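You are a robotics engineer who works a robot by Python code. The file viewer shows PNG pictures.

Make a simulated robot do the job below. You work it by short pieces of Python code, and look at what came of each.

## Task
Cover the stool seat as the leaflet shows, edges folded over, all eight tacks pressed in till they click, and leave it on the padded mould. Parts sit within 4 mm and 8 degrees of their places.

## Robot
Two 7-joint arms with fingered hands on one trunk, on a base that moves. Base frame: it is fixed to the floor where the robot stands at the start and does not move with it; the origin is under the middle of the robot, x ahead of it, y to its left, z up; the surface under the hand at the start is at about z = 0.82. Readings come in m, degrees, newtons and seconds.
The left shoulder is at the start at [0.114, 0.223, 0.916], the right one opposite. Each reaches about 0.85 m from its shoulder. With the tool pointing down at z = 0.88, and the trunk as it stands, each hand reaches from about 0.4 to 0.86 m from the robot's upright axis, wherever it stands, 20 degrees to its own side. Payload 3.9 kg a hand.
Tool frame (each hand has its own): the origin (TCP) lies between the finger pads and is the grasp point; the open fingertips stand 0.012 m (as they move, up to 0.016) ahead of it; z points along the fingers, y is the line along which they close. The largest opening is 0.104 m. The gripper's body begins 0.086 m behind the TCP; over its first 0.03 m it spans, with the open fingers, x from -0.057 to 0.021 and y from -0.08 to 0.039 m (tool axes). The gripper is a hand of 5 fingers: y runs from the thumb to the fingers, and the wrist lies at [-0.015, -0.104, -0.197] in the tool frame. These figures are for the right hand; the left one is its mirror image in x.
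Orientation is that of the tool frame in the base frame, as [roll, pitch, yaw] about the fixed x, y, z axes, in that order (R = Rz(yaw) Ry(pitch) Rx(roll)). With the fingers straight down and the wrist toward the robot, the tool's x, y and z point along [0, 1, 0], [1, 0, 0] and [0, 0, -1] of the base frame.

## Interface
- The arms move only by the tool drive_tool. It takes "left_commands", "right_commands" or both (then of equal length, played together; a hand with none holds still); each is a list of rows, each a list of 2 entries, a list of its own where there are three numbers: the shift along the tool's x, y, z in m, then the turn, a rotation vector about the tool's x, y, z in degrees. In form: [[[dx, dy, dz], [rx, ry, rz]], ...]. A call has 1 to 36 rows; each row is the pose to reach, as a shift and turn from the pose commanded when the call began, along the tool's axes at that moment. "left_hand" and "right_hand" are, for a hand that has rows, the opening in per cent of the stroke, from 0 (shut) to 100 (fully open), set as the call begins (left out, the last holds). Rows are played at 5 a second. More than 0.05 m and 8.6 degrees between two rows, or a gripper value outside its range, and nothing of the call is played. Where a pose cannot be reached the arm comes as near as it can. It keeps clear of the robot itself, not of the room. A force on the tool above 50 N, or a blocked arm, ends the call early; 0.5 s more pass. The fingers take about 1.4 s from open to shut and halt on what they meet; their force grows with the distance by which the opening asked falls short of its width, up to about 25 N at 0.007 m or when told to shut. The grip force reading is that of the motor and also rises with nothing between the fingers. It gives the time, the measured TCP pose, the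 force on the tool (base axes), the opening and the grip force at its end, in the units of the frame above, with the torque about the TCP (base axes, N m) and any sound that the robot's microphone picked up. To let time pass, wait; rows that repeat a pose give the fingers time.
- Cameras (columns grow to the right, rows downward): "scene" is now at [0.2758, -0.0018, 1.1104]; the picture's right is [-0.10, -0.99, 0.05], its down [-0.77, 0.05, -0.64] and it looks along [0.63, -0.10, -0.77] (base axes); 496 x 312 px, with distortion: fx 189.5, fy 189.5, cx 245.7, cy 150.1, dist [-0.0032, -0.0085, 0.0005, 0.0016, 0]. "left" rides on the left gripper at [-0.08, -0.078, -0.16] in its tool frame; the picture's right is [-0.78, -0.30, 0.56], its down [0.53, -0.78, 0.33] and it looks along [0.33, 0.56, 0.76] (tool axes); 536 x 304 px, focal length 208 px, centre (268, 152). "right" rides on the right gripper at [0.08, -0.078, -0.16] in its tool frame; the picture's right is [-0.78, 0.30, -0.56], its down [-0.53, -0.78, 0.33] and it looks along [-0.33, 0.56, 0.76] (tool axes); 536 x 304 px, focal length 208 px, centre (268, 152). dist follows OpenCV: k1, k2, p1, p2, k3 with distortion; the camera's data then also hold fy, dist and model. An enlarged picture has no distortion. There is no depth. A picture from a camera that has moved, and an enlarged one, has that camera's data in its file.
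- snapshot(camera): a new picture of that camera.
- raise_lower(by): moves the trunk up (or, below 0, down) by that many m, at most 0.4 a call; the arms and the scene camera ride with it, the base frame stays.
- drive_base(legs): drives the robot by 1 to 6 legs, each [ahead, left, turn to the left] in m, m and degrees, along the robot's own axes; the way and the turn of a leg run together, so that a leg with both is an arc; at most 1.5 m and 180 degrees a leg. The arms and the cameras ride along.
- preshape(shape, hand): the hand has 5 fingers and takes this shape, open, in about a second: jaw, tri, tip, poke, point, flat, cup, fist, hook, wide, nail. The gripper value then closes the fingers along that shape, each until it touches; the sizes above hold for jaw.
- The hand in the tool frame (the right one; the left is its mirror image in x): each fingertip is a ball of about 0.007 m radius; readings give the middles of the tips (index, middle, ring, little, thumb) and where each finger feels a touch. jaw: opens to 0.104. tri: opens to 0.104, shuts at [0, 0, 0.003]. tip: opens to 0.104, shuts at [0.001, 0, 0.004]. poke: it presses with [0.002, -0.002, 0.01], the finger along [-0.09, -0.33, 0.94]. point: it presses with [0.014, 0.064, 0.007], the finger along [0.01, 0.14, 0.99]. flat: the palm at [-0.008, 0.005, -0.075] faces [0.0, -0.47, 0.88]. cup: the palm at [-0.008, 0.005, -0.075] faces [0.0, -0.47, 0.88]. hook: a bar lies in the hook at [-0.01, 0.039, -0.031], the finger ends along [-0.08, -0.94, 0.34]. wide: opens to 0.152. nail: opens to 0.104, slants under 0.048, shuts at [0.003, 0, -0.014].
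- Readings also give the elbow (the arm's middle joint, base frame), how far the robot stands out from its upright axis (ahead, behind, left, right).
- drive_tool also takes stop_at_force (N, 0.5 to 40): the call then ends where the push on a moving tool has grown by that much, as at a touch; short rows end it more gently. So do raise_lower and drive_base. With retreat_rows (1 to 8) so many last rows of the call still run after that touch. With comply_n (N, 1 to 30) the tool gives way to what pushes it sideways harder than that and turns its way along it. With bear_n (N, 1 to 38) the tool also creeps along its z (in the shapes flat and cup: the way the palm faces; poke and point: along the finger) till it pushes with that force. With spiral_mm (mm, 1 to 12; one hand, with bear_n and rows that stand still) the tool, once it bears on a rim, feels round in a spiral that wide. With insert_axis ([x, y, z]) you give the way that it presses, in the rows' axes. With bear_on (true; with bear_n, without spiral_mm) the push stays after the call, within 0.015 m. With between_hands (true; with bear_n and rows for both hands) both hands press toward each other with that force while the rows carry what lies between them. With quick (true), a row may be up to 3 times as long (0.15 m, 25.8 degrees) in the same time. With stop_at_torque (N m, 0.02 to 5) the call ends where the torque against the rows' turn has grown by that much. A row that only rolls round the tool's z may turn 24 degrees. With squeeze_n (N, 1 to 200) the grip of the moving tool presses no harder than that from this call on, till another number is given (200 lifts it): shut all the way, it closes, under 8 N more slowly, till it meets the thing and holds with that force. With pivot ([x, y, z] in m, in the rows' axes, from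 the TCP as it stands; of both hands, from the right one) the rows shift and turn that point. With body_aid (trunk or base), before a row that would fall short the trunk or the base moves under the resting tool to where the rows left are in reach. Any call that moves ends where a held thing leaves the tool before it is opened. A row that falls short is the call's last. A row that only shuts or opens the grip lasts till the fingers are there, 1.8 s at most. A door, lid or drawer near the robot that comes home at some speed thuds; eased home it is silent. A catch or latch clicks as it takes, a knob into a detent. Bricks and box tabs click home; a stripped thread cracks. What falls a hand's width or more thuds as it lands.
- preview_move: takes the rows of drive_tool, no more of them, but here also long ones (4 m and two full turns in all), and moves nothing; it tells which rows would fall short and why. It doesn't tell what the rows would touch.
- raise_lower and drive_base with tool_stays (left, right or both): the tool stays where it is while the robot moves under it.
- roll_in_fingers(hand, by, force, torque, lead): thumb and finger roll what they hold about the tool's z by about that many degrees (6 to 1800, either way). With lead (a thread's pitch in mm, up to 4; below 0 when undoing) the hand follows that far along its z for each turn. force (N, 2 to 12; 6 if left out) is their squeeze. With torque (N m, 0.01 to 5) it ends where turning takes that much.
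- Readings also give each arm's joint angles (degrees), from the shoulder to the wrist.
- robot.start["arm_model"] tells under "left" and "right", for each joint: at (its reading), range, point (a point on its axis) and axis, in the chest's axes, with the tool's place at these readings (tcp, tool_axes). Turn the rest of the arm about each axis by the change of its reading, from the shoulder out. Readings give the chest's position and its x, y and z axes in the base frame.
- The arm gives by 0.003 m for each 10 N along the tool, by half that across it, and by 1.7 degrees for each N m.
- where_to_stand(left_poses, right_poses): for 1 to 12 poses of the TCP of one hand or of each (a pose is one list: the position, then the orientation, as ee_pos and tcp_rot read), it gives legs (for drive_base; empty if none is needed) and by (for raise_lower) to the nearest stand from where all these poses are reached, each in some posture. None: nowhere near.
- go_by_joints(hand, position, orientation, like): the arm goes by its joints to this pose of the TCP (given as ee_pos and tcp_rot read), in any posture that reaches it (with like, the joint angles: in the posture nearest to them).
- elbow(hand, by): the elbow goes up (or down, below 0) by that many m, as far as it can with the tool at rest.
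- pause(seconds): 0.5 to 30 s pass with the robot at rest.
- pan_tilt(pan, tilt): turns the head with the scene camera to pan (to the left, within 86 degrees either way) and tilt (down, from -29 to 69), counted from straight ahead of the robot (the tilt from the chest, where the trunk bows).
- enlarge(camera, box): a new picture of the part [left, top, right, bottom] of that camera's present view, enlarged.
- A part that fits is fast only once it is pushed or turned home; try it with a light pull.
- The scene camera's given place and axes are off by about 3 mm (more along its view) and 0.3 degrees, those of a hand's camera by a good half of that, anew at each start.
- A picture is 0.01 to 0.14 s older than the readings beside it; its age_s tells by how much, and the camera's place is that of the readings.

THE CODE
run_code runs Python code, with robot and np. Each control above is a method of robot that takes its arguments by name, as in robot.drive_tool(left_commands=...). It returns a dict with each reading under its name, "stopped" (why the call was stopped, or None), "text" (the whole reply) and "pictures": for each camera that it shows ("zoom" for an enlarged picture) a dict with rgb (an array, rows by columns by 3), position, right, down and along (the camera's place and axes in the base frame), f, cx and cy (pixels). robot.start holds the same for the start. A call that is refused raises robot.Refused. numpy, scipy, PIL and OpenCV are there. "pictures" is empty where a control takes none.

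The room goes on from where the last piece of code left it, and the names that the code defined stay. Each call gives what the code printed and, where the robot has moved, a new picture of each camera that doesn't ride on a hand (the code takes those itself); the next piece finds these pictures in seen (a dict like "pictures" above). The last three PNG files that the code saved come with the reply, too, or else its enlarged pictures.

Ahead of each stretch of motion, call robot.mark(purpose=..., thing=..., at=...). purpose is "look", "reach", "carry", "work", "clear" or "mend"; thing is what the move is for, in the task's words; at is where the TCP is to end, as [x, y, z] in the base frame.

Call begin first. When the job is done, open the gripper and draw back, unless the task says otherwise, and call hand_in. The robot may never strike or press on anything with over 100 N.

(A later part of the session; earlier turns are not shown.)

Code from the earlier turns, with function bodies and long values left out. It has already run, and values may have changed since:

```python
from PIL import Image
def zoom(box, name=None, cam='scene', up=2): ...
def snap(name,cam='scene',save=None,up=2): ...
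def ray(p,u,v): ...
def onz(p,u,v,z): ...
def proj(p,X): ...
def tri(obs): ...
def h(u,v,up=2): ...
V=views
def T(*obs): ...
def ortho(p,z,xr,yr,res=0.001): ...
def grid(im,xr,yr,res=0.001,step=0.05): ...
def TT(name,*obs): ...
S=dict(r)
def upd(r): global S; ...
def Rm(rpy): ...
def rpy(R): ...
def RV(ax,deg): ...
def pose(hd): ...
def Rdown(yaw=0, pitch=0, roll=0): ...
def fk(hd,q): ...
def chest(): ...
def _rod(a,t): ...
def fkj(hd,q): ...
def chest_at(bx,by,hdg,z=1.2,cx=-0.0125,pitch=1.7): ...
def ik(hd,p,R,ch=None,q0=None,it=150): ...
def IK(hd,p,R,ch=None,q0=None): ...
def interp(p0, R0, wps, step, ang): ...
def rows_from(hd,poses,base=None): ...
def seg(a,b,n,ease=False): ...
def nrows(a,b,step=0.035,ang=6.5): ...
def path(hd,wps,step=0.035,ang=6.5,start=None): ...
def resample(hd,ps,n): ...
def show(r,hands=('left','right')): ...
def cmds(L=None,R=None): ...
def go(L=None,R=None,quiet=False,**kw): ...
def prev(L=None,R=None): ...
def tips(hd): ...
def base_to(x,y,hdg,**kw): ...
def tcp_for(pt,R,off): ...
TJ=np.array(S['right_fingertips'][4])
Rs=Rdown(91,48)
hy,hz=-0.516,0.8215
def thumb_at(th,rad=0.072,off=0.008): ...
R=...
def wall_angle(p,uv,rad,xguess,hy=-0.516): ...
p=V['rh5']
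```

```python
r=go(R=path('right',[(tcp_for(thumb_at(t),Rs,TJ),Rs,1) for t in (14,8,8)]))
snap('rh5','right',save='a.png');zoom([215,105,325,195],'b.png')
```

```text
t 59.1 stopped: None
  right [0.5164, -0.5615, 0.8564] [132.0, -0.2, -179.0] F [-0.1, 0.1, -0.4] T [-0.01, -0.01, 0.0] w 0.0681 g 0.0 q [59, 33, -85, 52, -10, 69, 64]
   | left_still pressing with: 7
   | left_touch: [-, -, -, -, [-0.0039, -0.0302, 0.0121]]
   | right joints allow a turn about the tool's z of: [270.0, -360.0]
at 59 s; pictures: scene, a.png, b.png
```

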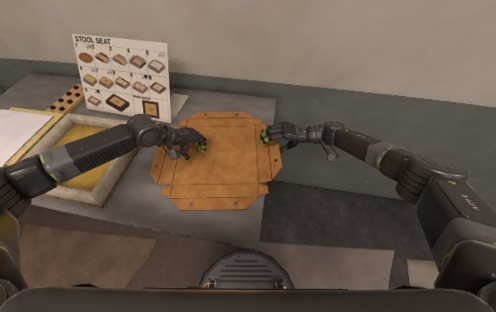

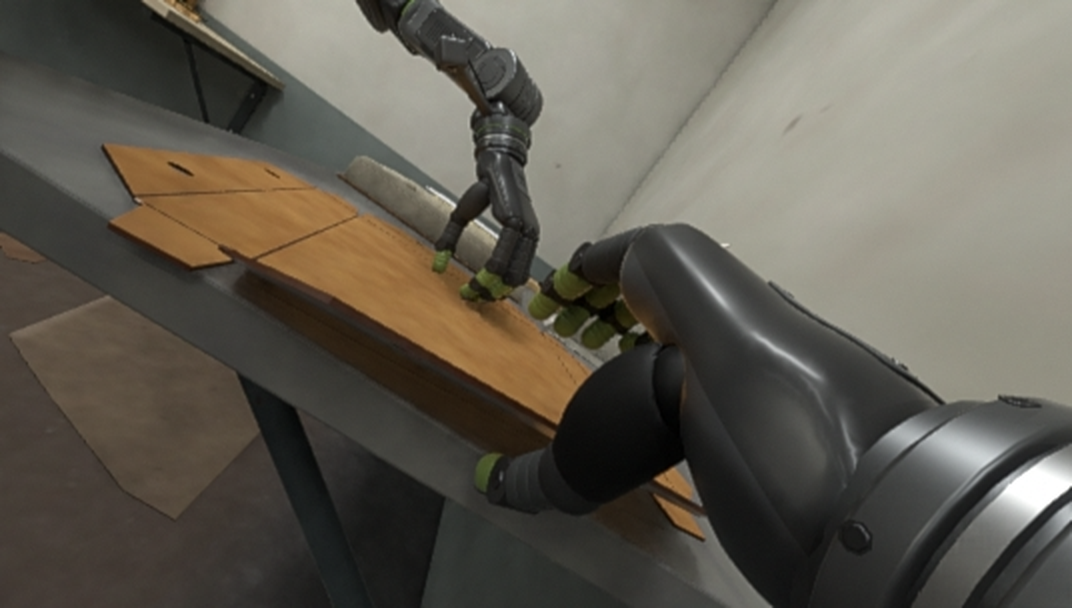

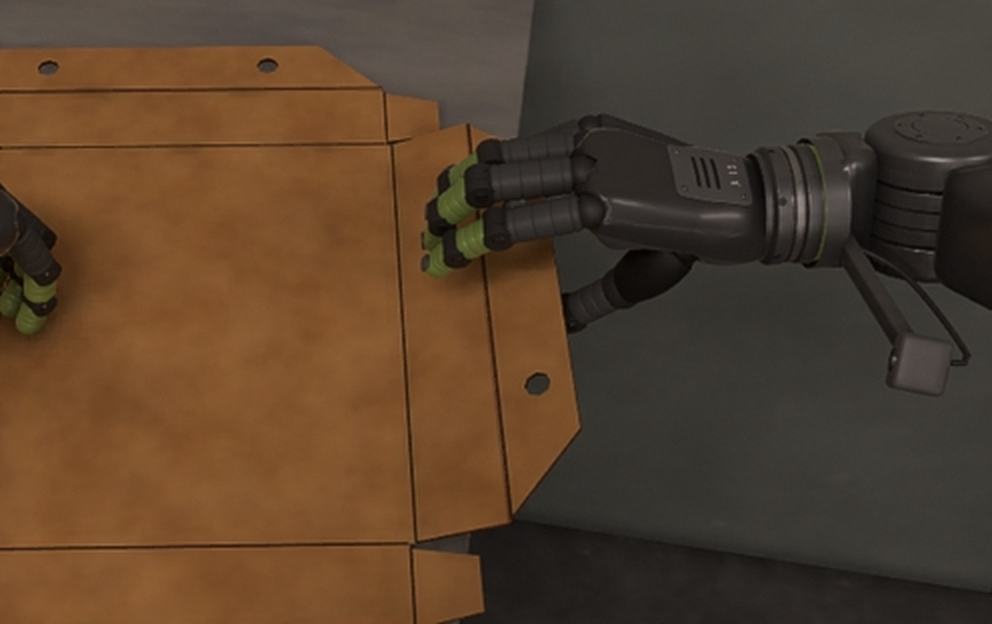

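```python
def cov(a,b,z=0.0,C=None):
    cx,cy,cyaw,cz=C if C is not None else CV
    return np.array([cx,cy,cz])+RV([0,0,1],cyaw)@np.array([a,b,z])
CV=(0.4345,-0.4428,-9.5,0.8215)
TO=np.array([0.0004,-0.0595,0.0015])
print(S['chest position'])
q=S['right_joint angles']
for dz,dx in ((0,0),(-0.1,0.02)):
  ch=chest();ch=(ch[0]+[dx,0,dz],ch[1])
  for nm,pt,R_ in [('near hook',cov(-0.197,-0.118,-0.015),Rdown(70,50)),('near top',cov(-0.11,-0.10,0.065),Rdown(70,50)),('far hook',cov(0.197,-0.118,-0.015),Rdown(75,50)),('far hook65',cov(0.197,-0.118,-0.015),Rdown(65,50)),('far top',cov(0.11,-0.1,0.065),Rdown(75,50))]:
    print(dz,nm,IK('right',tcp_for(pt,R_,TO),R_,ch,q0=q))
```

```text
[-0.0044, -0.4779, 1.2031]
0 near hook err 0.000 m 20 q[2, 54, -60, 124, 0, 12, 24] el[0.04, -0.96, 0.99] wr[0.17, -0.7, 0.9]
0 near top err 0.000 m 18 q[29, 56, -68, 126, -3, 5, 48] el[0.13, -0.97, 1.03] wr[0.26, -0.7, 0.98]
0 far hook err 0.000 m 17 q[59, 14, -67, 19, -18, 72, 65] el[0.31, -0.77, 1.03] wr[0.58, -0.77, 0.9]
0 far hook65 err 0.000 m 41 q[53, 25, -67, 43, -14, 50, 65] el[0.27, -0.83, 1.02] wr[0.55, -0.76, 0.9]
0 far top err 0.000 m 63 q[55, 40, -72, 78, -16, 39, 76] el[0.25, -0.9, 1.05] wr[0.49, -0.74, 0.98]
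-0.1 near hook err 0.000 m  0 q[2, 61, -57, 144, -4, -2, 35] el[0.07, -0.98, 0.92] wr[0.17, -0.7, 0.9]
-0.1 near top err 0.000 m  2 q[46, 63, -73, 142, 3, -7, 56] el[0.17, -0.99, 0.98] wr[0.26, -0.7, 0.98]
-0.1 far hook err 0.000 m 57 q[61, 34, -71, 59, -18, 52, 79] el[0.3, -0.87, 0.96] wr[0.58, -0.77, 0.9]
-0.1 far hook65 err 0.000 m 61 q[59, 38, -72, 70, -13, 36, 76] el[0.28, -0.89, 0.96] wr[0.55, -0.76, 0.9]
-0.1 far top err 0.000 m 51 q[67, 48, -78, 93, -15, 30, 87] el[0.27, -0.94, 1.01] wr[0.49, -0.74, 0.98]
at 59 s; pictures: none, as the robot has not moved
```

```python
robot.mark(purpose="reach", thing="cover, right flap", at=[0.515,-0.577,0.85])
Rp=Rdown(91,58)
a=np.radians(24)
pp=np.array([0.513,hy-0.066*np.cos(a),hz+0.066*np.sin(a)])
pl,Rl=pose('left')
R=path('right',[(pp,Rp,3),(pp,Rp,3)])
L=path('left',[(pl,Rl,3),(pl+[0,0,0.015],Rl,3)])
r=go(L,R,right_hand=0,squeeze_n=20)
print(r['right_fingertips'])
snap('rh5','right',save='a.png');zoom([215,105,325,195],'b.png')
```

```text
t 61.0 stopped: None
  left [0.4992, -0.2914, 0.8451] [179.8, -0.3, 44.7] F [-0.6, -0.6, -0.5] T [-0.03, 0.01, -0.01] w 0.0375 g 0.0 q [59, 53, -75, 101, 67, -45, 2]
  right [0.5122, -0.5763, 0.8502] [122.2, -0.2, -179.2] F [0.5, -0.5, -0.5] T [0.02, 0.0, -0.05] w 0.0202 g 0.0 q [54, 28, -81, 40, -5, 82, 58]
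   | left joints allow a turn about the tool's z of: [170.0, -160.0]
   | right joints allow a turn about the tool's z of: [270.0, -20.0]
[[0.006, 0.0153, 0.0044], [-0.0106, 0.0154, 0.0035], [-0.0264, 0.015, -0.0003], [-0.043, 0.0423, -0.0115], [0.0, -0.0204, 0.0031]]
at 61 s; pictures: scene, a.png, b.png
```

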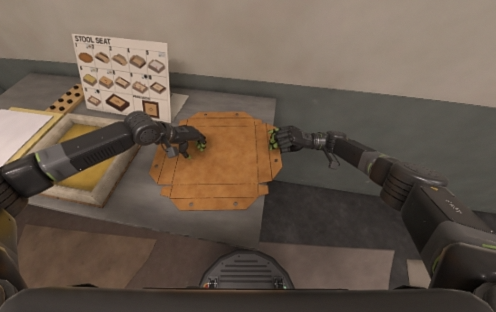

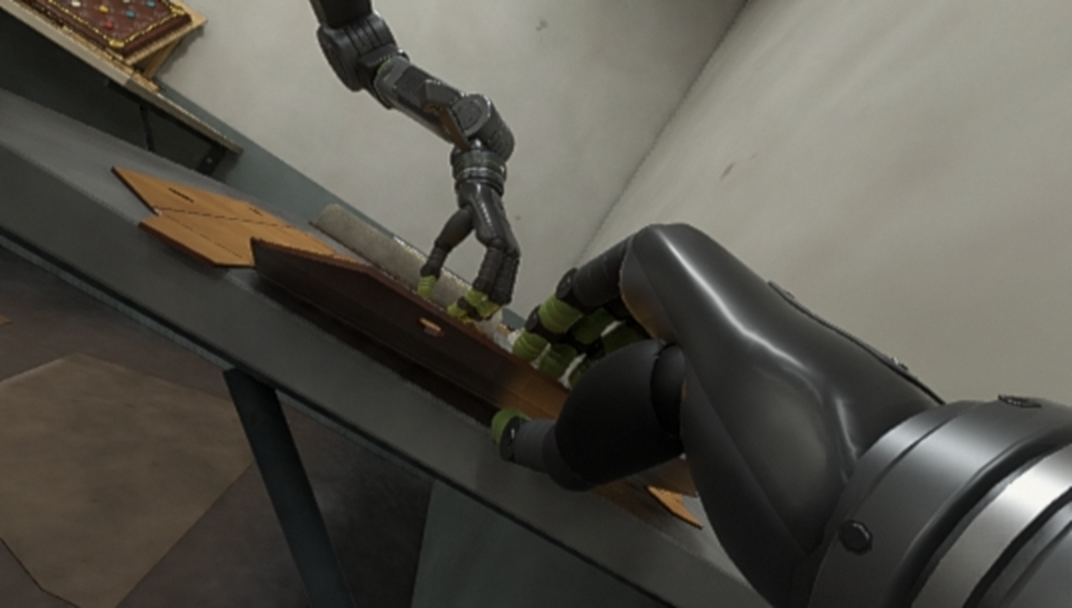

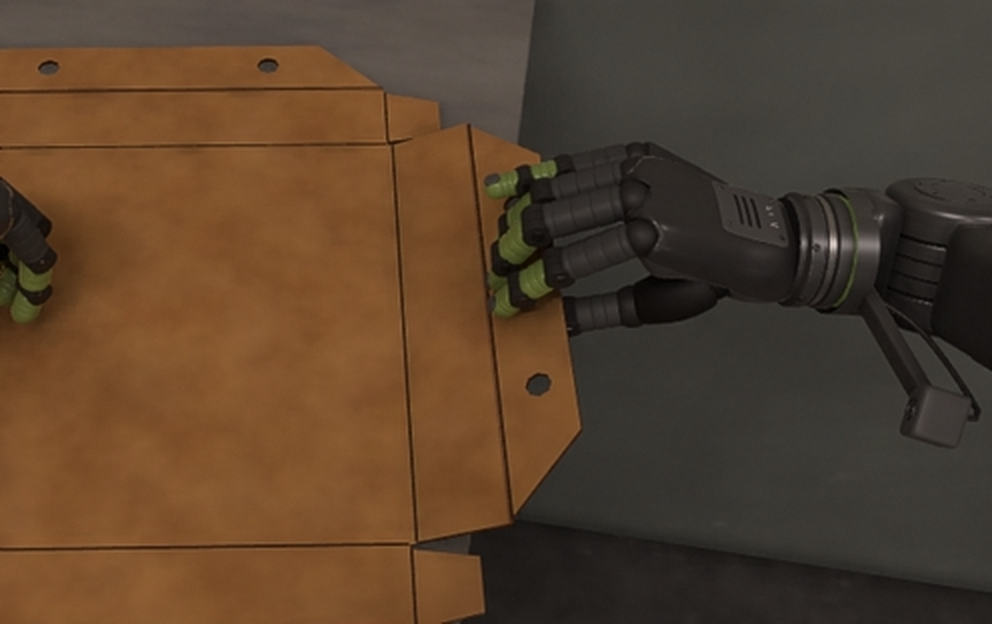

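```python
robot.mark(purpose="carry", thing="cover, over the table's corner", at=[0.393,-0.645,0.85])
pr,Rr=pose('right');pl,Rl=pose('left')
C1=np.array([0.517,-0.370,0]);C2=np.array([0.4345,-0.4428,0])
R=[(pr,Rr)]*2
for i in range(1,11):
    t=i/10;t=0.5*t+0.5*(3*t*t-2*t**3)
    Q=RV([0,0,1],-10.5*t);R.append((C1+(C2-C1)*t+Q@(pr-C1),Q@Rr))
hold=cov(0.0,0.06,0.0);hold[2]=0.845
L=[(pl,Rl)]*2+seg((pl,Rl),(hold,Rdown(-50)),10,True)
prev(L,R)
r=go(L,R)
print(r['right_fingertips'])
V['pz']=zoom([170,120,340,250],'a.png')
Image.fromarray(grid(ortho(V['pz'],0.822,(0.15,0.75),(-0.75,-0.15),0.00075),(0.15,0.75),(-0.75,-0.15),0.00075)).save('b.png')
```

```text
every row is in reach
left fingertips at the last pose, as now bent (base frame): [[0.456, -0.408, 0.841], [0.47, -0.397, 0.841], [0.482, -0.387, 0.845], [0.496, -0.378, 0.857], [0.428, -0.365, 0.842]]
right fingertips at the last pose, as now bent (base frame): [[0.388, -0.636, 0.852], [0.405, -0.639, 0.854], [0.42, -0.645, 0.856], [0.437, -0.64, 0.891], [0.392, -0.651, 0.833]]
t 65.1 stopped: None
  left [0.4444, -0.385, 0.8461] [179.7, 0.2, 40.4] F [-0.8, -0.1, 0.5] T [-0.01, 0.03, 0.01] w 0.0375 g 0.1 q [56, 46, -76, 111, 53, -52, 17]
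  right [0.3933, -0.6453, 0.8491] [122.1, 0.1, 170.5] F [-0.4, -0.2, 0.6] T [0.0, -0.04, 0.01] w 0.0 g 19.6 q [38, 58, -78, 81, 4, 63, 45]
   | right_touch: [[0.003, -0.0021, 0.0042], [-0.0094, -0.0021, 0.0044], [-0.027, -0.0041, 0.0006], -, [0.0003, -0.0057, 0.0015]]
   | left joints allow a turn about the tool's z of: [190.0, -90.0]
   | right joints allow a turn about the tool's z of: [70.0, -240.0]
[[0.0029, 0.0022, 0.0042], [-0.0089, 0.0017, 0.0031], [-0.0262, 0.0005, 0.0007], [-0.0431, 0.0409, -0.012], [0.0001, -0.0103, 0.0035]]
at 65 s; pictures: scene, a.png, b.png
```

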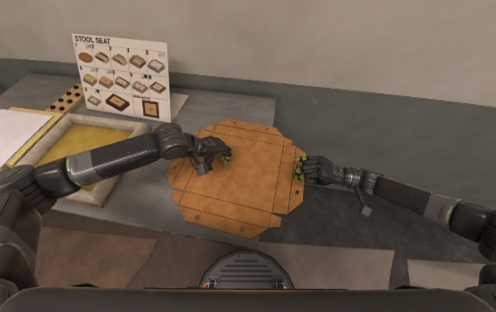

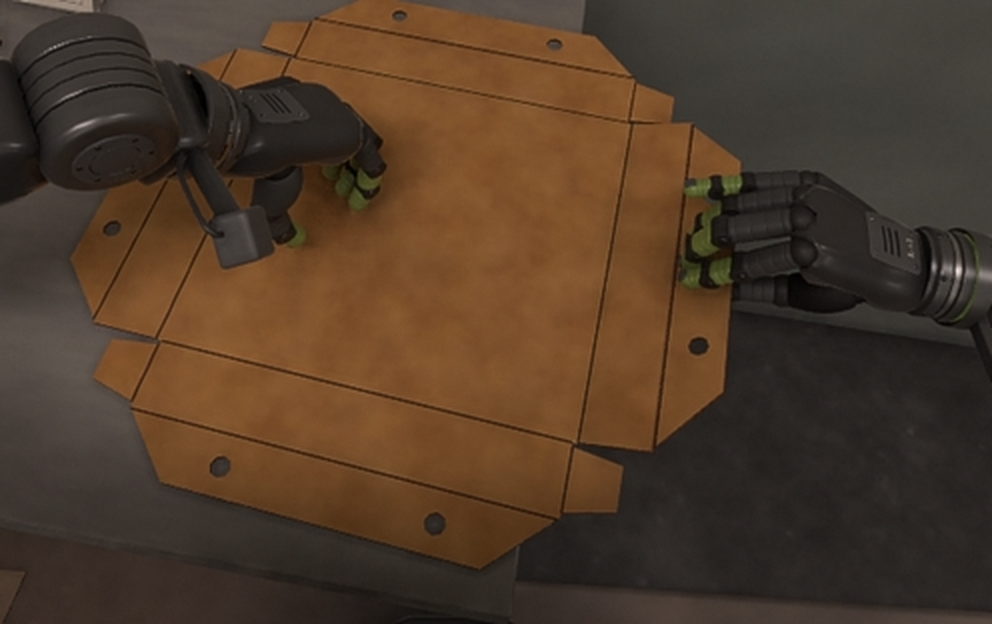

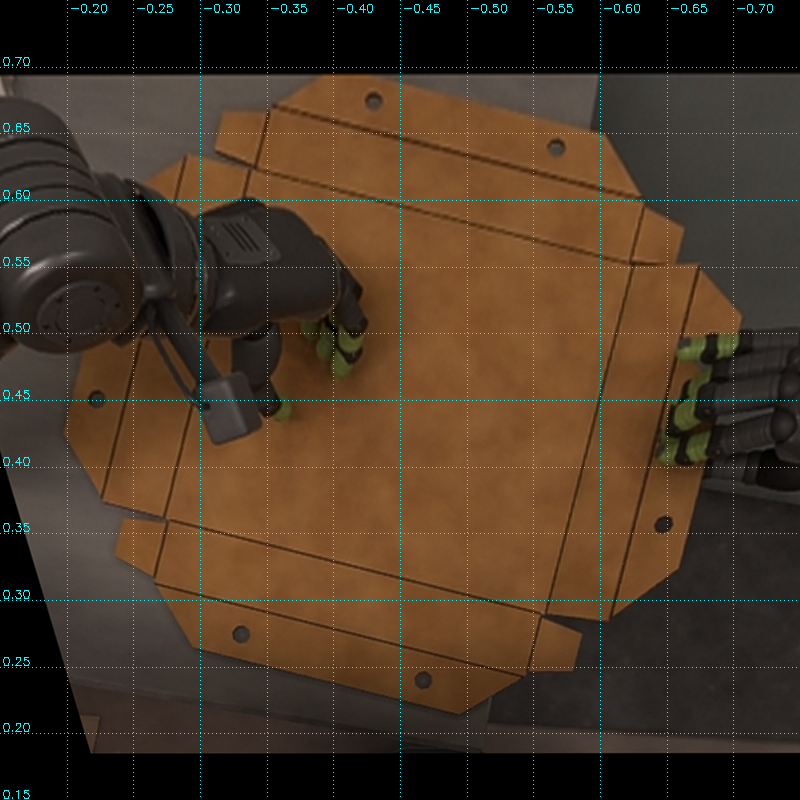

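```python
pr,Rr=pose('right');pl,Rl=pose('left')
r=go(L=path('left',[(pl+[0.003,-0.008,-0.005],Rl,4)]),R=path('right',[(pr+[-0.005,-0.019,0],Rr,4)]))
robot.mark(purpose="work", thing="cover, hold the middle panel", at=[0.447,-0.393,0.836])
r=go(L=[pose('left')]*4,bear_n=7,bear_on=True)
def coverfit(pz,pts,z=0.822):
    A=np.array([k for k,_ in pts],float);B=np.array([onz(pz,*h(*uv),z)[:2] for _,uv in pts])
    a0,b0=A.mean(0),B.mean(0);H=(A-a0).T@(B-b0);t=np.arctan2(H[0,1]-H[1,0],H[0,0]+H[1,1])
    Q=np.array([[np.cos(t),-np.sin(t)],[np.sin(t),np.cos(t)]]);c=b0-Q@a0
    return c,np.degrees(t),np.abs(A@Q.T+c-B).max()
V['pz']=zoom([170,115,340,250],'a.png')
Image.fromarray(grid(ortho(V['pz'],0.822,(0.15,0.75),(-0.75,-0.15),0.00075),(0.15,0.75),(-0.75,-0.15),0.00075)).save('b.png')
```

```text
t 66.4 stopped: None
  left [0.4476, -0.393, 0.8393] [179.8, 0.2, 40.4] F [0.4, 0.6, 0.1] T [-0.01, 0.0, -0.02] w 0.0375 g 0.0 q [56, 44, -76, 110, 52, -51, 18]
  right [0.3863, -0.6647, 0.8486] [122.1, 0.1, 170.4] F [1.1, -0.1, 0.1] T [0.03, -0.04, 0.03] w 0.0 g 19.9 q [37, 60, -78, 81, 4, 66, 45]
   | right_touch: [[0.0028, -0.0018, 0.0041], [-0.0097, -0.002, 0.0037], [-0.0264, -0.0045, 0.0007], -, [0.0004, -0.0062, 0.0018]]
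   | left joints allow a turn about the tool's z of: [180.0, -90.0]
   | right joints allow a turn about the tool's z of: [80.0, -240.0]
t 67.4 stopped: None
  left [0.4487, -0.3929, 0.8346] [179.8, 0.2, 40.4] F [-0.7, -0.3, 8.6] T [0.18, 0.21, 0.03] w 0.0382 g 0.0 q [55, 44, -76, 109, 52, -51, 17]
   | left_mean force: [0.12, 0.15, 3.74]
   | left_still pressing with: 7
   | left_touch: [-, -, -, -, [-0.0035, -0.0297, 0.0116]]
   | right_mean force: [0.96, -0.11, 0.59]
   | right_touch: [[0.0033, -0.0017, 0.0039], [-0.0098, -0.0017, 0.0039], [-0.0265, -0.0037, 0.0007], -, [-0.001, -0.0061, 0.0025]]
   | left joints allow a turn about the tool's z of: [180.0, -90.0]
at 67 s; pictures: scene, a.png, b.png
```

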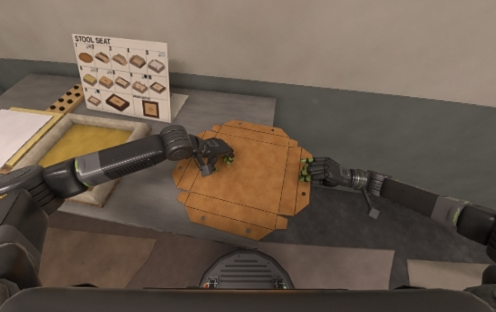

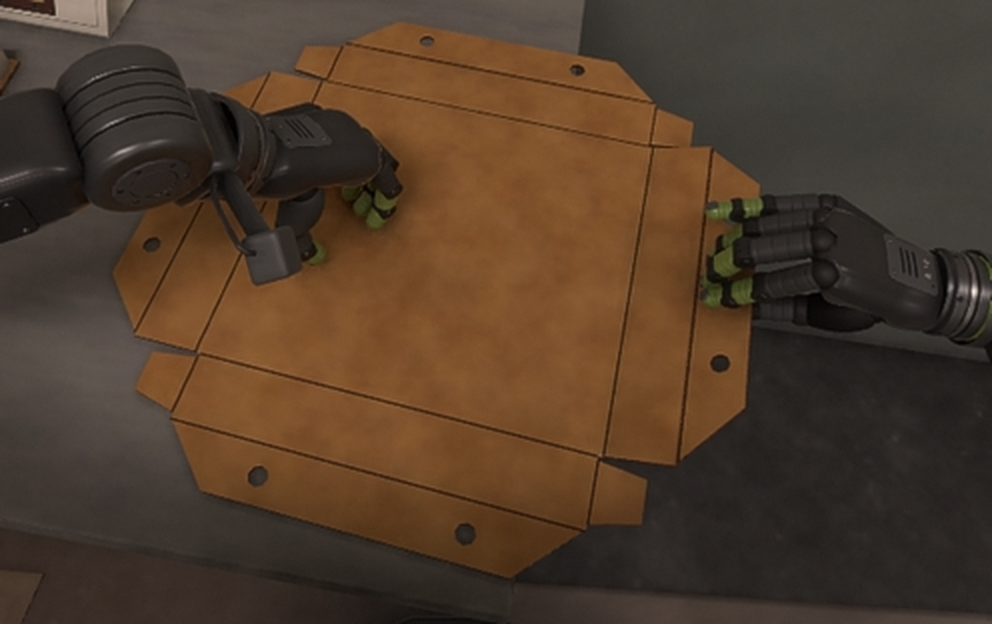

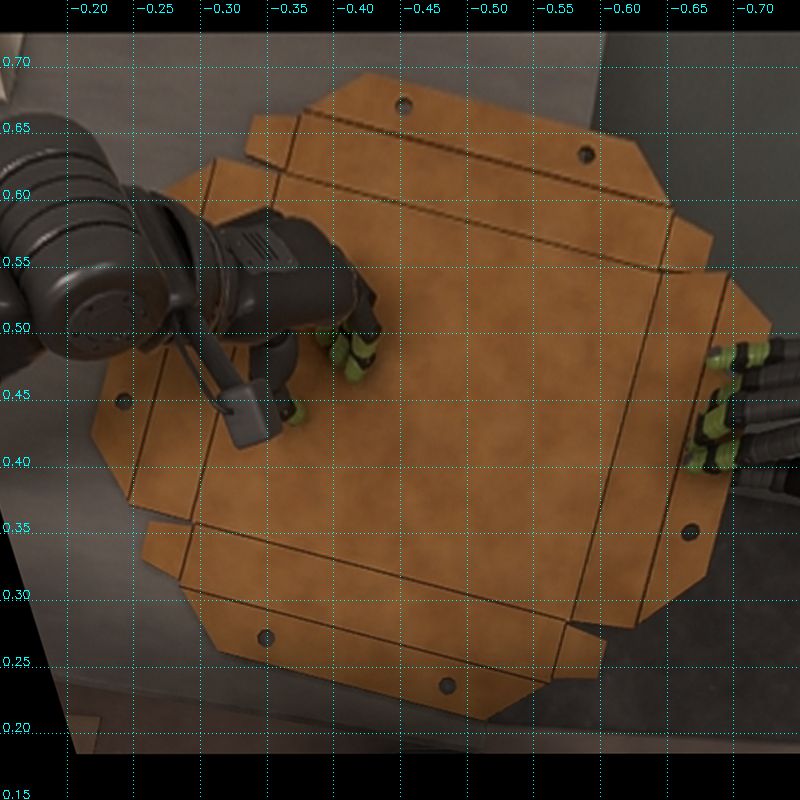

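```python
HA,HB=0.1345,0.1455
c,t,e=coverfit(V['pz'],[((-HA,HB),(197,353)),((-HA,-HB),(602,458)),((HA,-HB),(652,146)),((HA,HB),(325,79))]);print(c,t,e)
print(tips('left')[4],onz(V['pz'],*h(316,253),tips('left')[4][2]))
CV=(c[0]-0.005,c[1]+0.004,t,0.8215)
robot.mark(purpose="work", thing="cover, flatten the right side", at=[0.39,-0.665,0.80])
Rp=Rdown(90+t,52)
IJ=np.array([0.006,0.030,0.004])
pr,Rr=pose('right')
R=[(pr,Rr)]*2+path('right',[(tcp_for(cov(-0.012,-HB-0.036,0.035),Rp,IJ),Rp,2)])
r=go(R=R,right_hand=45)
R=path('right',[(tcp_for(cov(-0.012,-HB-0.042,-0.003),Rp,IJ),Rp,6)])
r=go(R=R,stop_at_force=4)
print(tips('right'))
snap('rh5','right',save='a.png')
```

```text
[ 0.4528 -0.4698] -14.732587147579995 0.0026086994756211457
[ 0.4312 -0.372   0.8316] [ 0.4357 -0.3733  0.8316]
t 70.0 stopped: None
  right [0.3911, -0.6605, 0.8372] [127.8, 0.1, 165.2] F [0.0, 0.9, -0.1] T [0.01, 0.01, 0.02] w 0.0474 g 0.1 q [36, 62, -77, 86, 5, 55, 43]
   | left_still pressing with: 7
   | left_touch: [-, -, -, -, [-0.0034, -0.0299, 0.0121]]
   | right joints allow a turn about the tool's z of: [60.0, -230.0]
t 72.2 stopped: None
  right [0.3881, -0.6672, 0.7959] [128.3, -0.1, 165.2] F [0.4, 0.2, 1.0] T [0.07, -0.02, -0.01] w 0.0481 g 0.0 q [34, 57, -78, 78, 4, 59, 41]
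   | left_still pressing with: 7
   | left_touch: [-, -, -, -, [-0.004, -0.0296, 0.0116]]
   | right_touch: [-, [-0.0141, 0.0302, 0.0119], -, -, -]
   | right joints allow a turn about the tool's z of: [70.0, -230.0]
[[ 0.3876 -0.644   0.8175]
 [ 0.4045 -0.6484  0.8177]
 [ 0.4195 -0.6557  0.8197]
 [ 0.4316 -0.6671  0.8292]
 [ 0.3835 -0.6844  0.7689]]
at 72 s; pictures: scene, a.png
```

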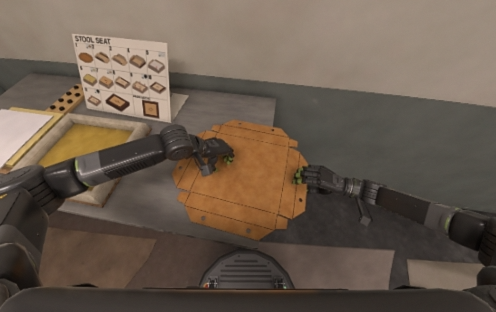

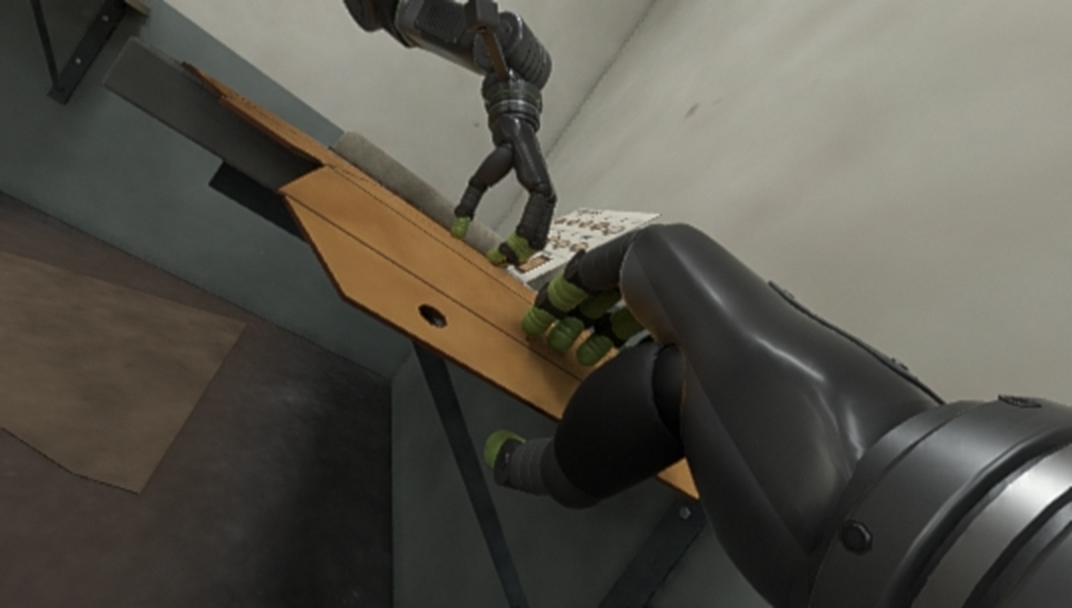

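```python
robot.mark(purpose="reach", thing="cover, near flap's corner", at=[0.235,-0.51,0.835])
TJ=np.array([-0.0003,-0.0419,0.0026])
yw=CV[2]
Ra=Rdown(90+yw-6,52);Rb=Rdown(90+yw-18,52)
R=path('right',[(tcp_for(cov(-0.05,-0.232,-0.028),Rp,TJ),Rp,3),(tcp_for(cov(-0.17,-0.215,-0.026),Ra,TJ),Ra),(tcp_for(cov(-0.202,-0.17,-0.022),Rb,TJ),Rb),(tcp_for(cov(-0.198,-0.123,-0.018),Rb,TJ),Rb,3)],step=0.03)
prev(R=R)
r=go(R=R,right_hand=65)
snap('rh6','right',save='a.png');V['pz']=zoom([170,115,340,250],'b.png')
```

```text
every row is in reach
right fingertips at the last pose, as now bent (base frame): [[0.245, -0.492, 0.86], [0.26, -0.502, 0.86], [0.271, -0.513, 0.862], [0.28, -0.528, 0.871], [0.229, -0.529, 0.811]]
t 75.1 stopped: None
  right [0.239, -0.5134, 0.8381] [127.9, -0.1, 147.4] F [-0.7, 0.1, -0.3] T [-0.01, 0.01, -0.01] w 0.0681 g 0.1 q [-5, 55, -62, 122, 46, 22, -26]
   | left_still pressing with: 7
   | left_touch: [[-0.0099, 0.0264, 0.0117], -, -, -, [-0.0045, -0.0288, 0.0125]]
   | right joints allow a turn about the tool's z of: [60.0, -110.0]
at 75 s; pictures: scene, a.png, b.png
```

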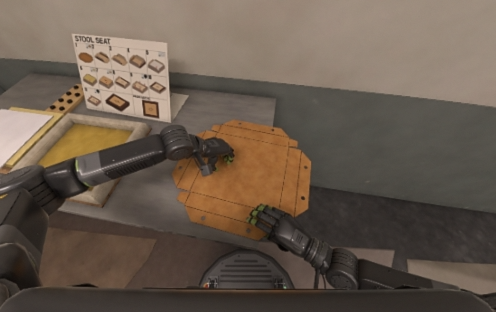

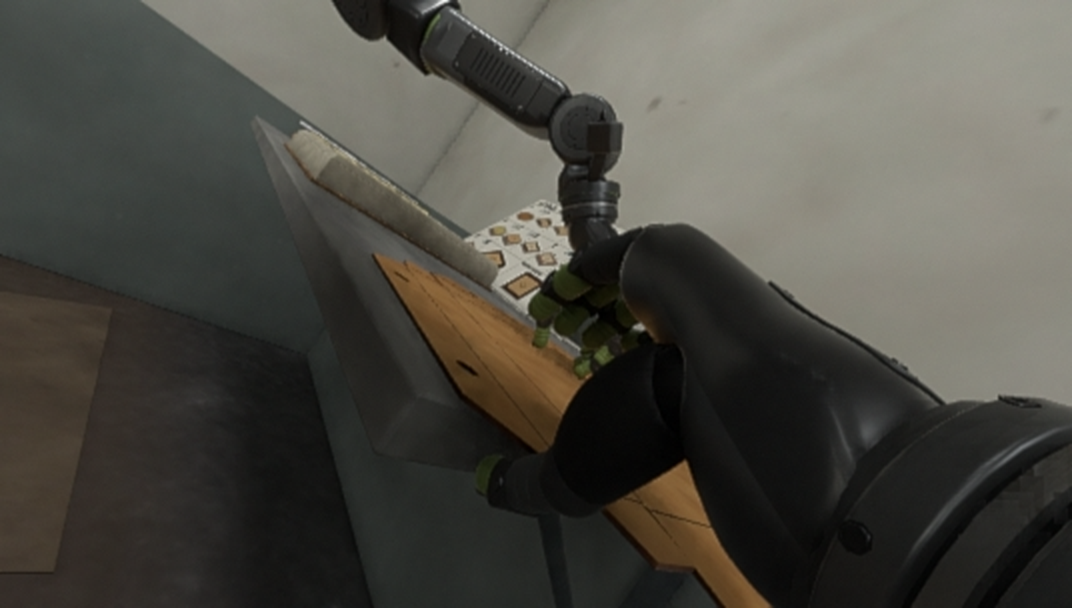

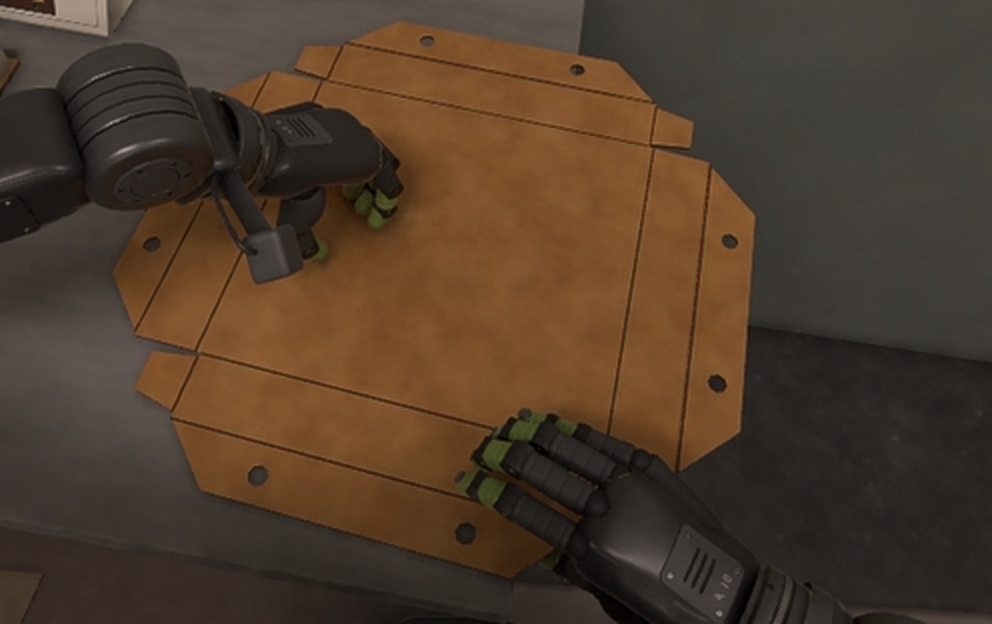

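```python
def arc_pt(s,th,rad,b,off=0.009):
    a=np.radians(th);return cov(s*(HA+rad*np.cos(a)+off*np.sin(a)),b,rad*np.sin(a)-off*np.cos(a))
robot.mark(purpose="work", thing="cover, fold the near side up", at=[0.31,-0.51,0.92])
R=[]
for th in [0,10,20,32,44,56,68,80,91,101,109,114,114]:
    f=np.clip((th-15)/35,0,1)
    R.append((tcp_for(arc_pt(-1,th,0.0635+0.004*f,-0.123+0.025*f),Rb,TJ),Rb))
prev(R=R)
r=go(R=R)
snap('rh6','right',save='a.png');V['pz']=zoom([170,115,340,250],'b.png');snap('lh6','left',save='c.png')
```

```text
every row is in reach
right fingertips at the last pose, as now bent (base frame): [[0.334, -0.485, 0.951], [0.348, -0.494, 0.951], [0.36, -0.505, 0.954], [0.369, -0.522, 0.963], [0.311, -0.532, 0.886]]
t 78.1 stopped: None
  right [0.3243, -0.5119, 0.9217] [127.9, -0.2, 147.2] F [-0.9, 0.1, 0.1] T [0.03, -0.01, -0.01] w 0.0666 g 0.1 q [2, 54, -47, 130, 61, 3, -27]
   | left_still pressing with: 7
   | left_touch: [-, -, -, -, [-0.0048, -0.0301, 0.0123]]
   | right_touch: [-, -, -, -, [-0.0055, -0.0443, 0.0113]]
   | right joints allow a turn about the tool's z of: [50.0, -130.0]
at 78 s; pictures: scene, a.png, b.png, c.png
```

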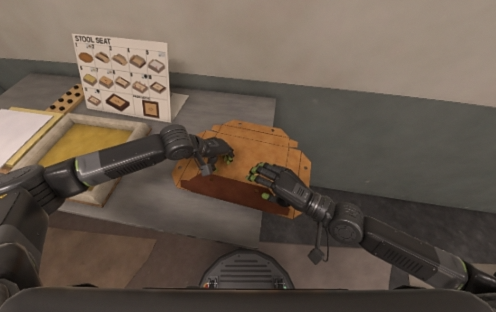

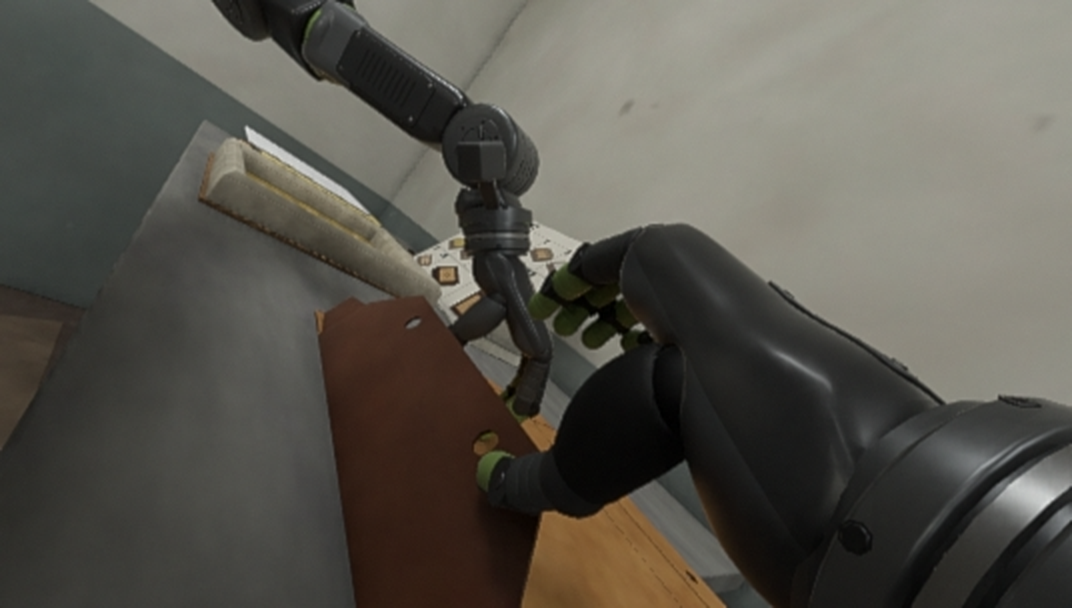

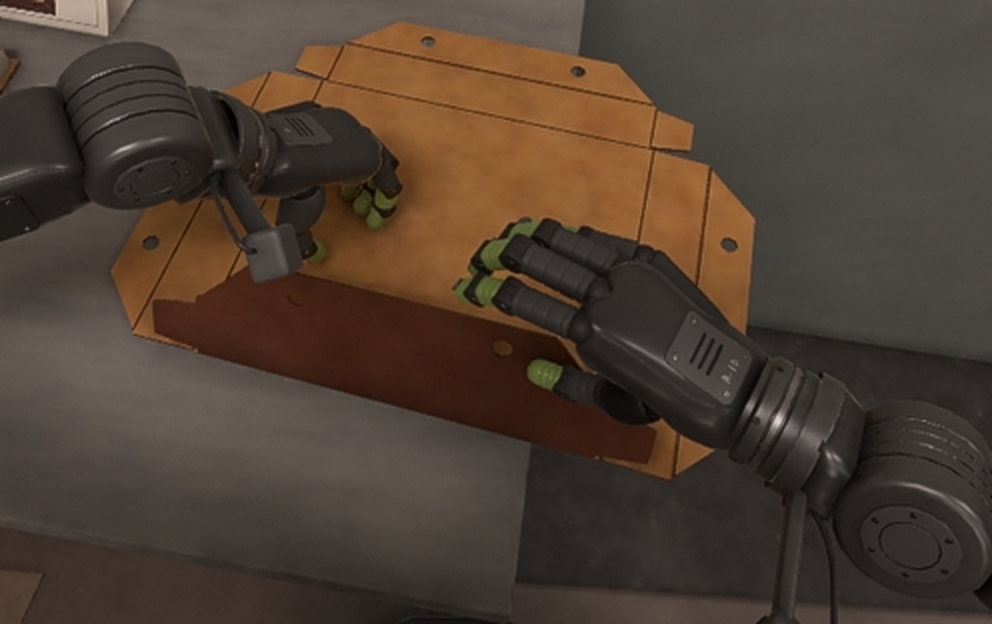

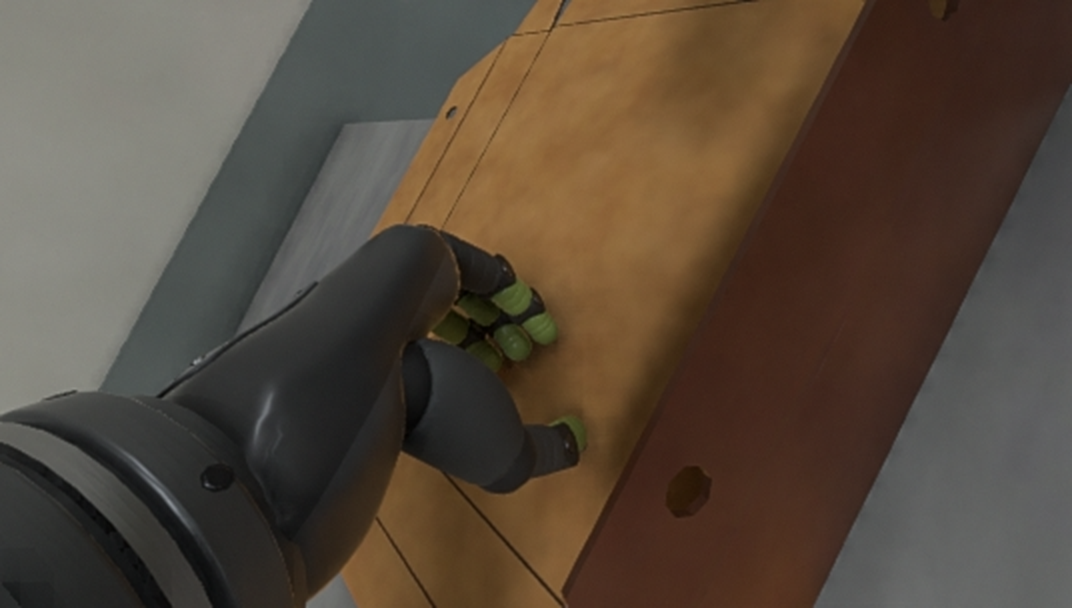

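```python
robot.mark(purpose="reach", thing="cover, far flap's corner", at=[0.63,-0.59,0.83])
Rc_=Rdown(90+yw-10,47)
R=path('right',[(tcp_for(cov(-0.135,-0.105,0.069),Rb,TJ),Rb,1),(tcp_for(cov(-0.15,-0.135,0.078),Rb,TJ),Rb,2),(tcp_for(cov(-0.12,-0.165,0.085),Rb,TJ),Rb,2),
   (tcp_for(cov(0.12,-0.17,0.05),Rc_,TJ),Rc_),(tcp_for(cov(0.195,-0.168,0.025),Rc_,TJ),Rc_),(tcp_for(cov(0.208,-0.16,-0.02),Rc_,TJ),Rc_,2),(tcp_for(cov(0.203,-0.108,-0.024),Rc_,TJ),Rc_,3)],step=0.04)
prev(R=R)
r=go(R=R)
snap('rh6','right',save='a.png');V['pz']=zoom([170,115,340,250],'b.png');snap('lh6','left',save='c.png')
```

```text
every row is in reach
right fingertips at the last pose, as now bent (base frame): [[0.634, -0.567, 0.857], [0.65, -0.574, 0.857], [0.663, -0.583, 0.86], [0.674, -0.597, 0.87], [0.617, -0.621, 0.798]]
t 82.3 stopped: None
  right [0.6256, -0.5984, 0.8293] [133.2, 0.2, 155.3] F [0.3, -2.6, 0.4] T [-0.04, 0.01, 0.12] w 0.0697 g 0.0 q [60, 27, -89, 36, 8, 56, 57]
   | left_still pressing with: 7
   | left_touch: [[-0.0102, 0.0262, 0.0122], -, -, -, [-0.006, -0.0283, 0.0124]]
   | right_touch: [-, -, -, -, [0.0062, -0.0407, -0.0301]]
   | right joints allow a turn about the tool's z of: [220.0, -10.0]
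at 82 s; pictures: scene, a.png, b.png, c.png
```

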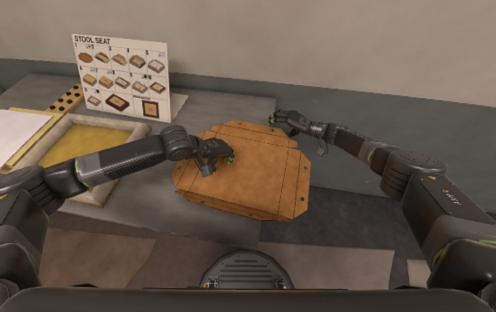

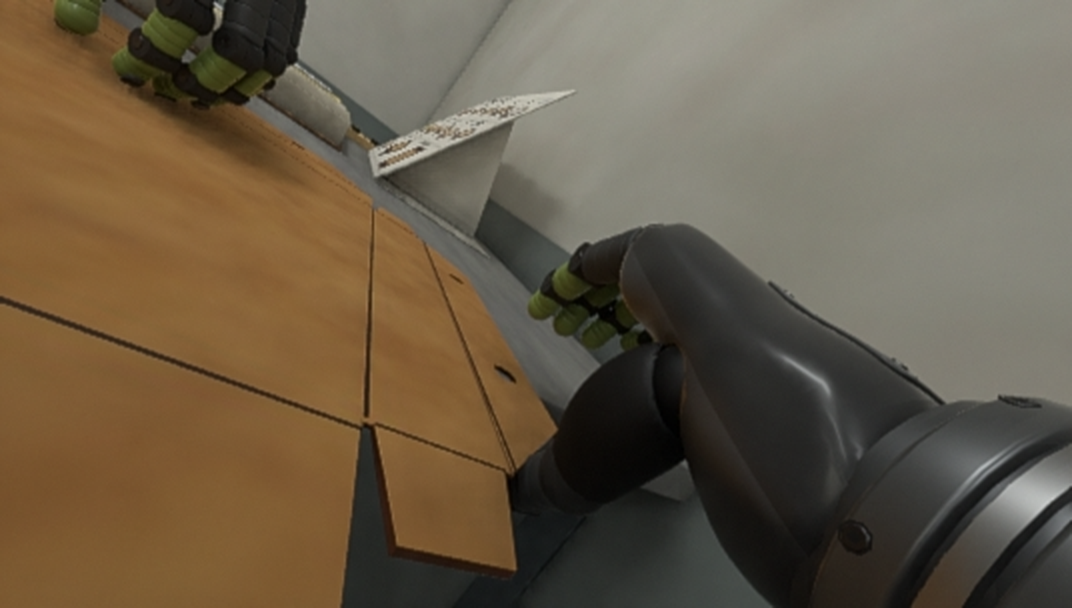

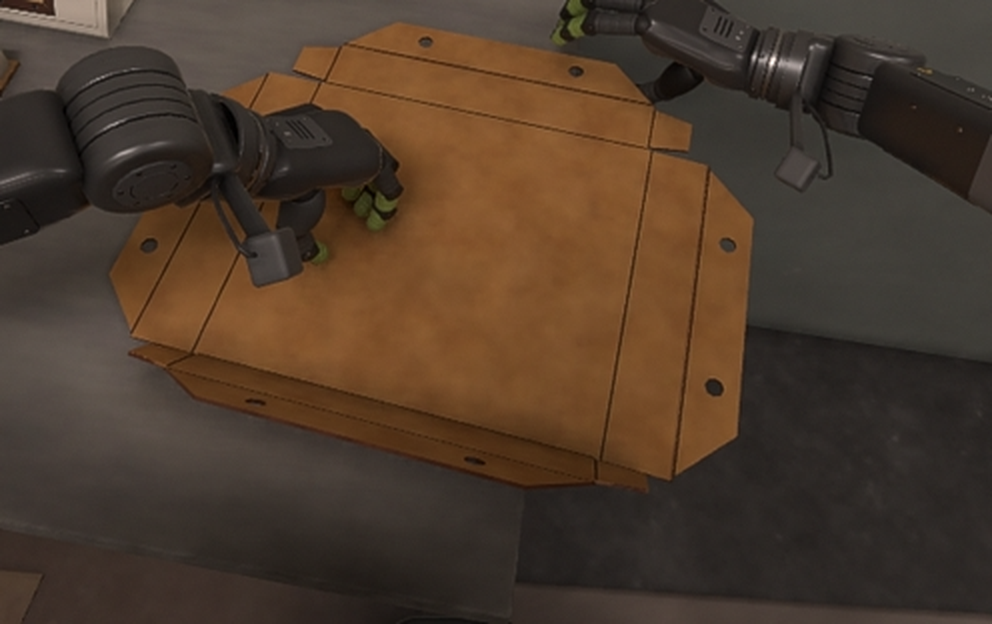

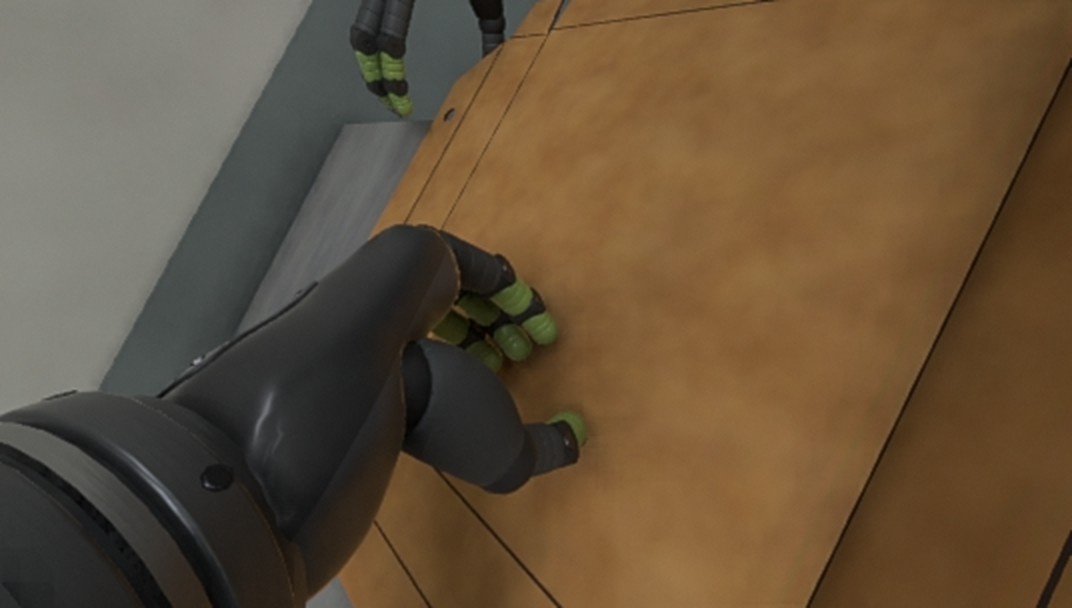

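```python
c,t,e=coverfit(V['pz'],[((-HA,HB),(193,353)),((-HA,-HB),(602,461)),((HA,-HB),(651,149)),((HA,HB),(324,82))]);print(c,t,e)
CS=(c[0],c[1],t,0.8215)
def loc(X,C): return RV([0,0,1],-C[2])@(np.array(X)-np.array([C[0],C[1],C[3]]))
def wang(p,uv,side,rad,C,up=2):
    o,d=ray(p,*h(*uv,up));ts=np.linspace(0.03,1.0,8000);X=(o+ts[:,None]*d-np.array([C[0],C[1],C[3]]))@RV([0,0,1],C[2])
    out={'N':-X[:,0]-HA,'F':X[:,0]-HA,'L':X[:,1]-HB,'R':-X[:,1]-HB}[side]
    f=np.hypot(out,X[:,2])-rad;i=np.where(f[:-1]*f[1:]<0)[0]
    return [(round(np.degrees(np.arctan2(X[k,2],out[k])),1),X[k].round(4).tolist()) for k in i]
print(wang(V['pz'],(192,400),'N',0.089,CS),wang(V['pz'],(527,486),'N',0.089,CS),wang(V['pz'],(168,367),'N',0.049,CS))
print(wang(V['pz'],(752,216),'R',0.089,CS),wang(V['pz'],(737,436),'R',0.089,CS),wang(V['pz'],(672,478),'R',0.049,CS))
```

```text
[ 0.4516 -0.4684] -14.918036090804419 0.002138537124690032
[(np.float64(52.9), [-0.1882, 0.105, 0.071]), (np.float64(-86.3), [-0.1402, 0.169, -0.0887])] [(np.float64(54.6), [-0.1861, -0.1028, 0.0726]), (np.float64(-88.5), [-0.1368, -0.1036, -0.0889])] [(np.float64(55.5), [-0.1623, 0.1423, 0.0404]), (np.float64(-92.1), [-0.1327, 0.1822, -0.0489])]
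[(np.float64(29.9), [0.056, -0.2227, 0.0443]), (np.float64(-4.3), [0.0937, -0.2342, -0.0067])] [(np.float64(28.1), [-0.1127, -0.224, 0.0419]), (np.float64(-2.3), [-0.0934, -0.2344, -0.0035])] [(np.float64(20.0), [-0.1403, -0.1915, 0.0168]), (np.float64(-1.6), [-0.1338, -0.1945, -0.0014])]
at 82 s; pictures: none, as the robot has not moved
```

```python
CV=(c[0]-0.005,c[1]+0.004,t,0.8215)
robot.mark(purpose="work", thing="cover, fold the far side up", at=[0.53,-0.56,0.91])
R=[]
for th in [-8,4,16,28,40,52,64,76,88,100,111,121,128]+[128]*8:
    f=np.clip((th+10)/40,0,1)
    R.append((tcp_for(arc_pt(1,th,0.069,-0.108+0.012*f),Rc_,TJ),Rc_))
prev(R=R)
r=go(R=R)
snap('rh6','right',save='a.png');V['pz']=zoom([170,115,340,250],'b.png')
```

```text
every row is in reach
right fingertips at the last pose, as now bent (base frame): [[0.537, -0.527, 0.942], [0.553, -0.534, 0.942], [0.566, -0.544, 0.944], [0.577, -0.558, 0.955], [0.519, -0.583, 0.881]]
t 87.0 stopped: None
  right [0.5309, -0.5569, 0.9152] [133.1, 0.3, 155.2] F [1.1, -0.2, 0.0] T [-0.02, -0.03, 0.0] w 0.0665 g 0.1 q [61, 49, -88, 88, 11, 27, 54]
   | left_mean force: [0.64, 1.99, 7.03]
   | left_still pressing with: 7
   | left_touch: [[-0.0088, 0.0251, 0.0113], -, -, -, [-0.0044, -0.0288, 0.0115]]
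   | right_mean force: [0.79, -0.25, 0.44]
   | right_touch: [-, -, -, -, [0.0039, -0.0461, 0.0107]]
   | right joints allow a turn about the tool's z of: [160.0, -260.0]
at 87 s; pictures: scene, a.png, b.png
```

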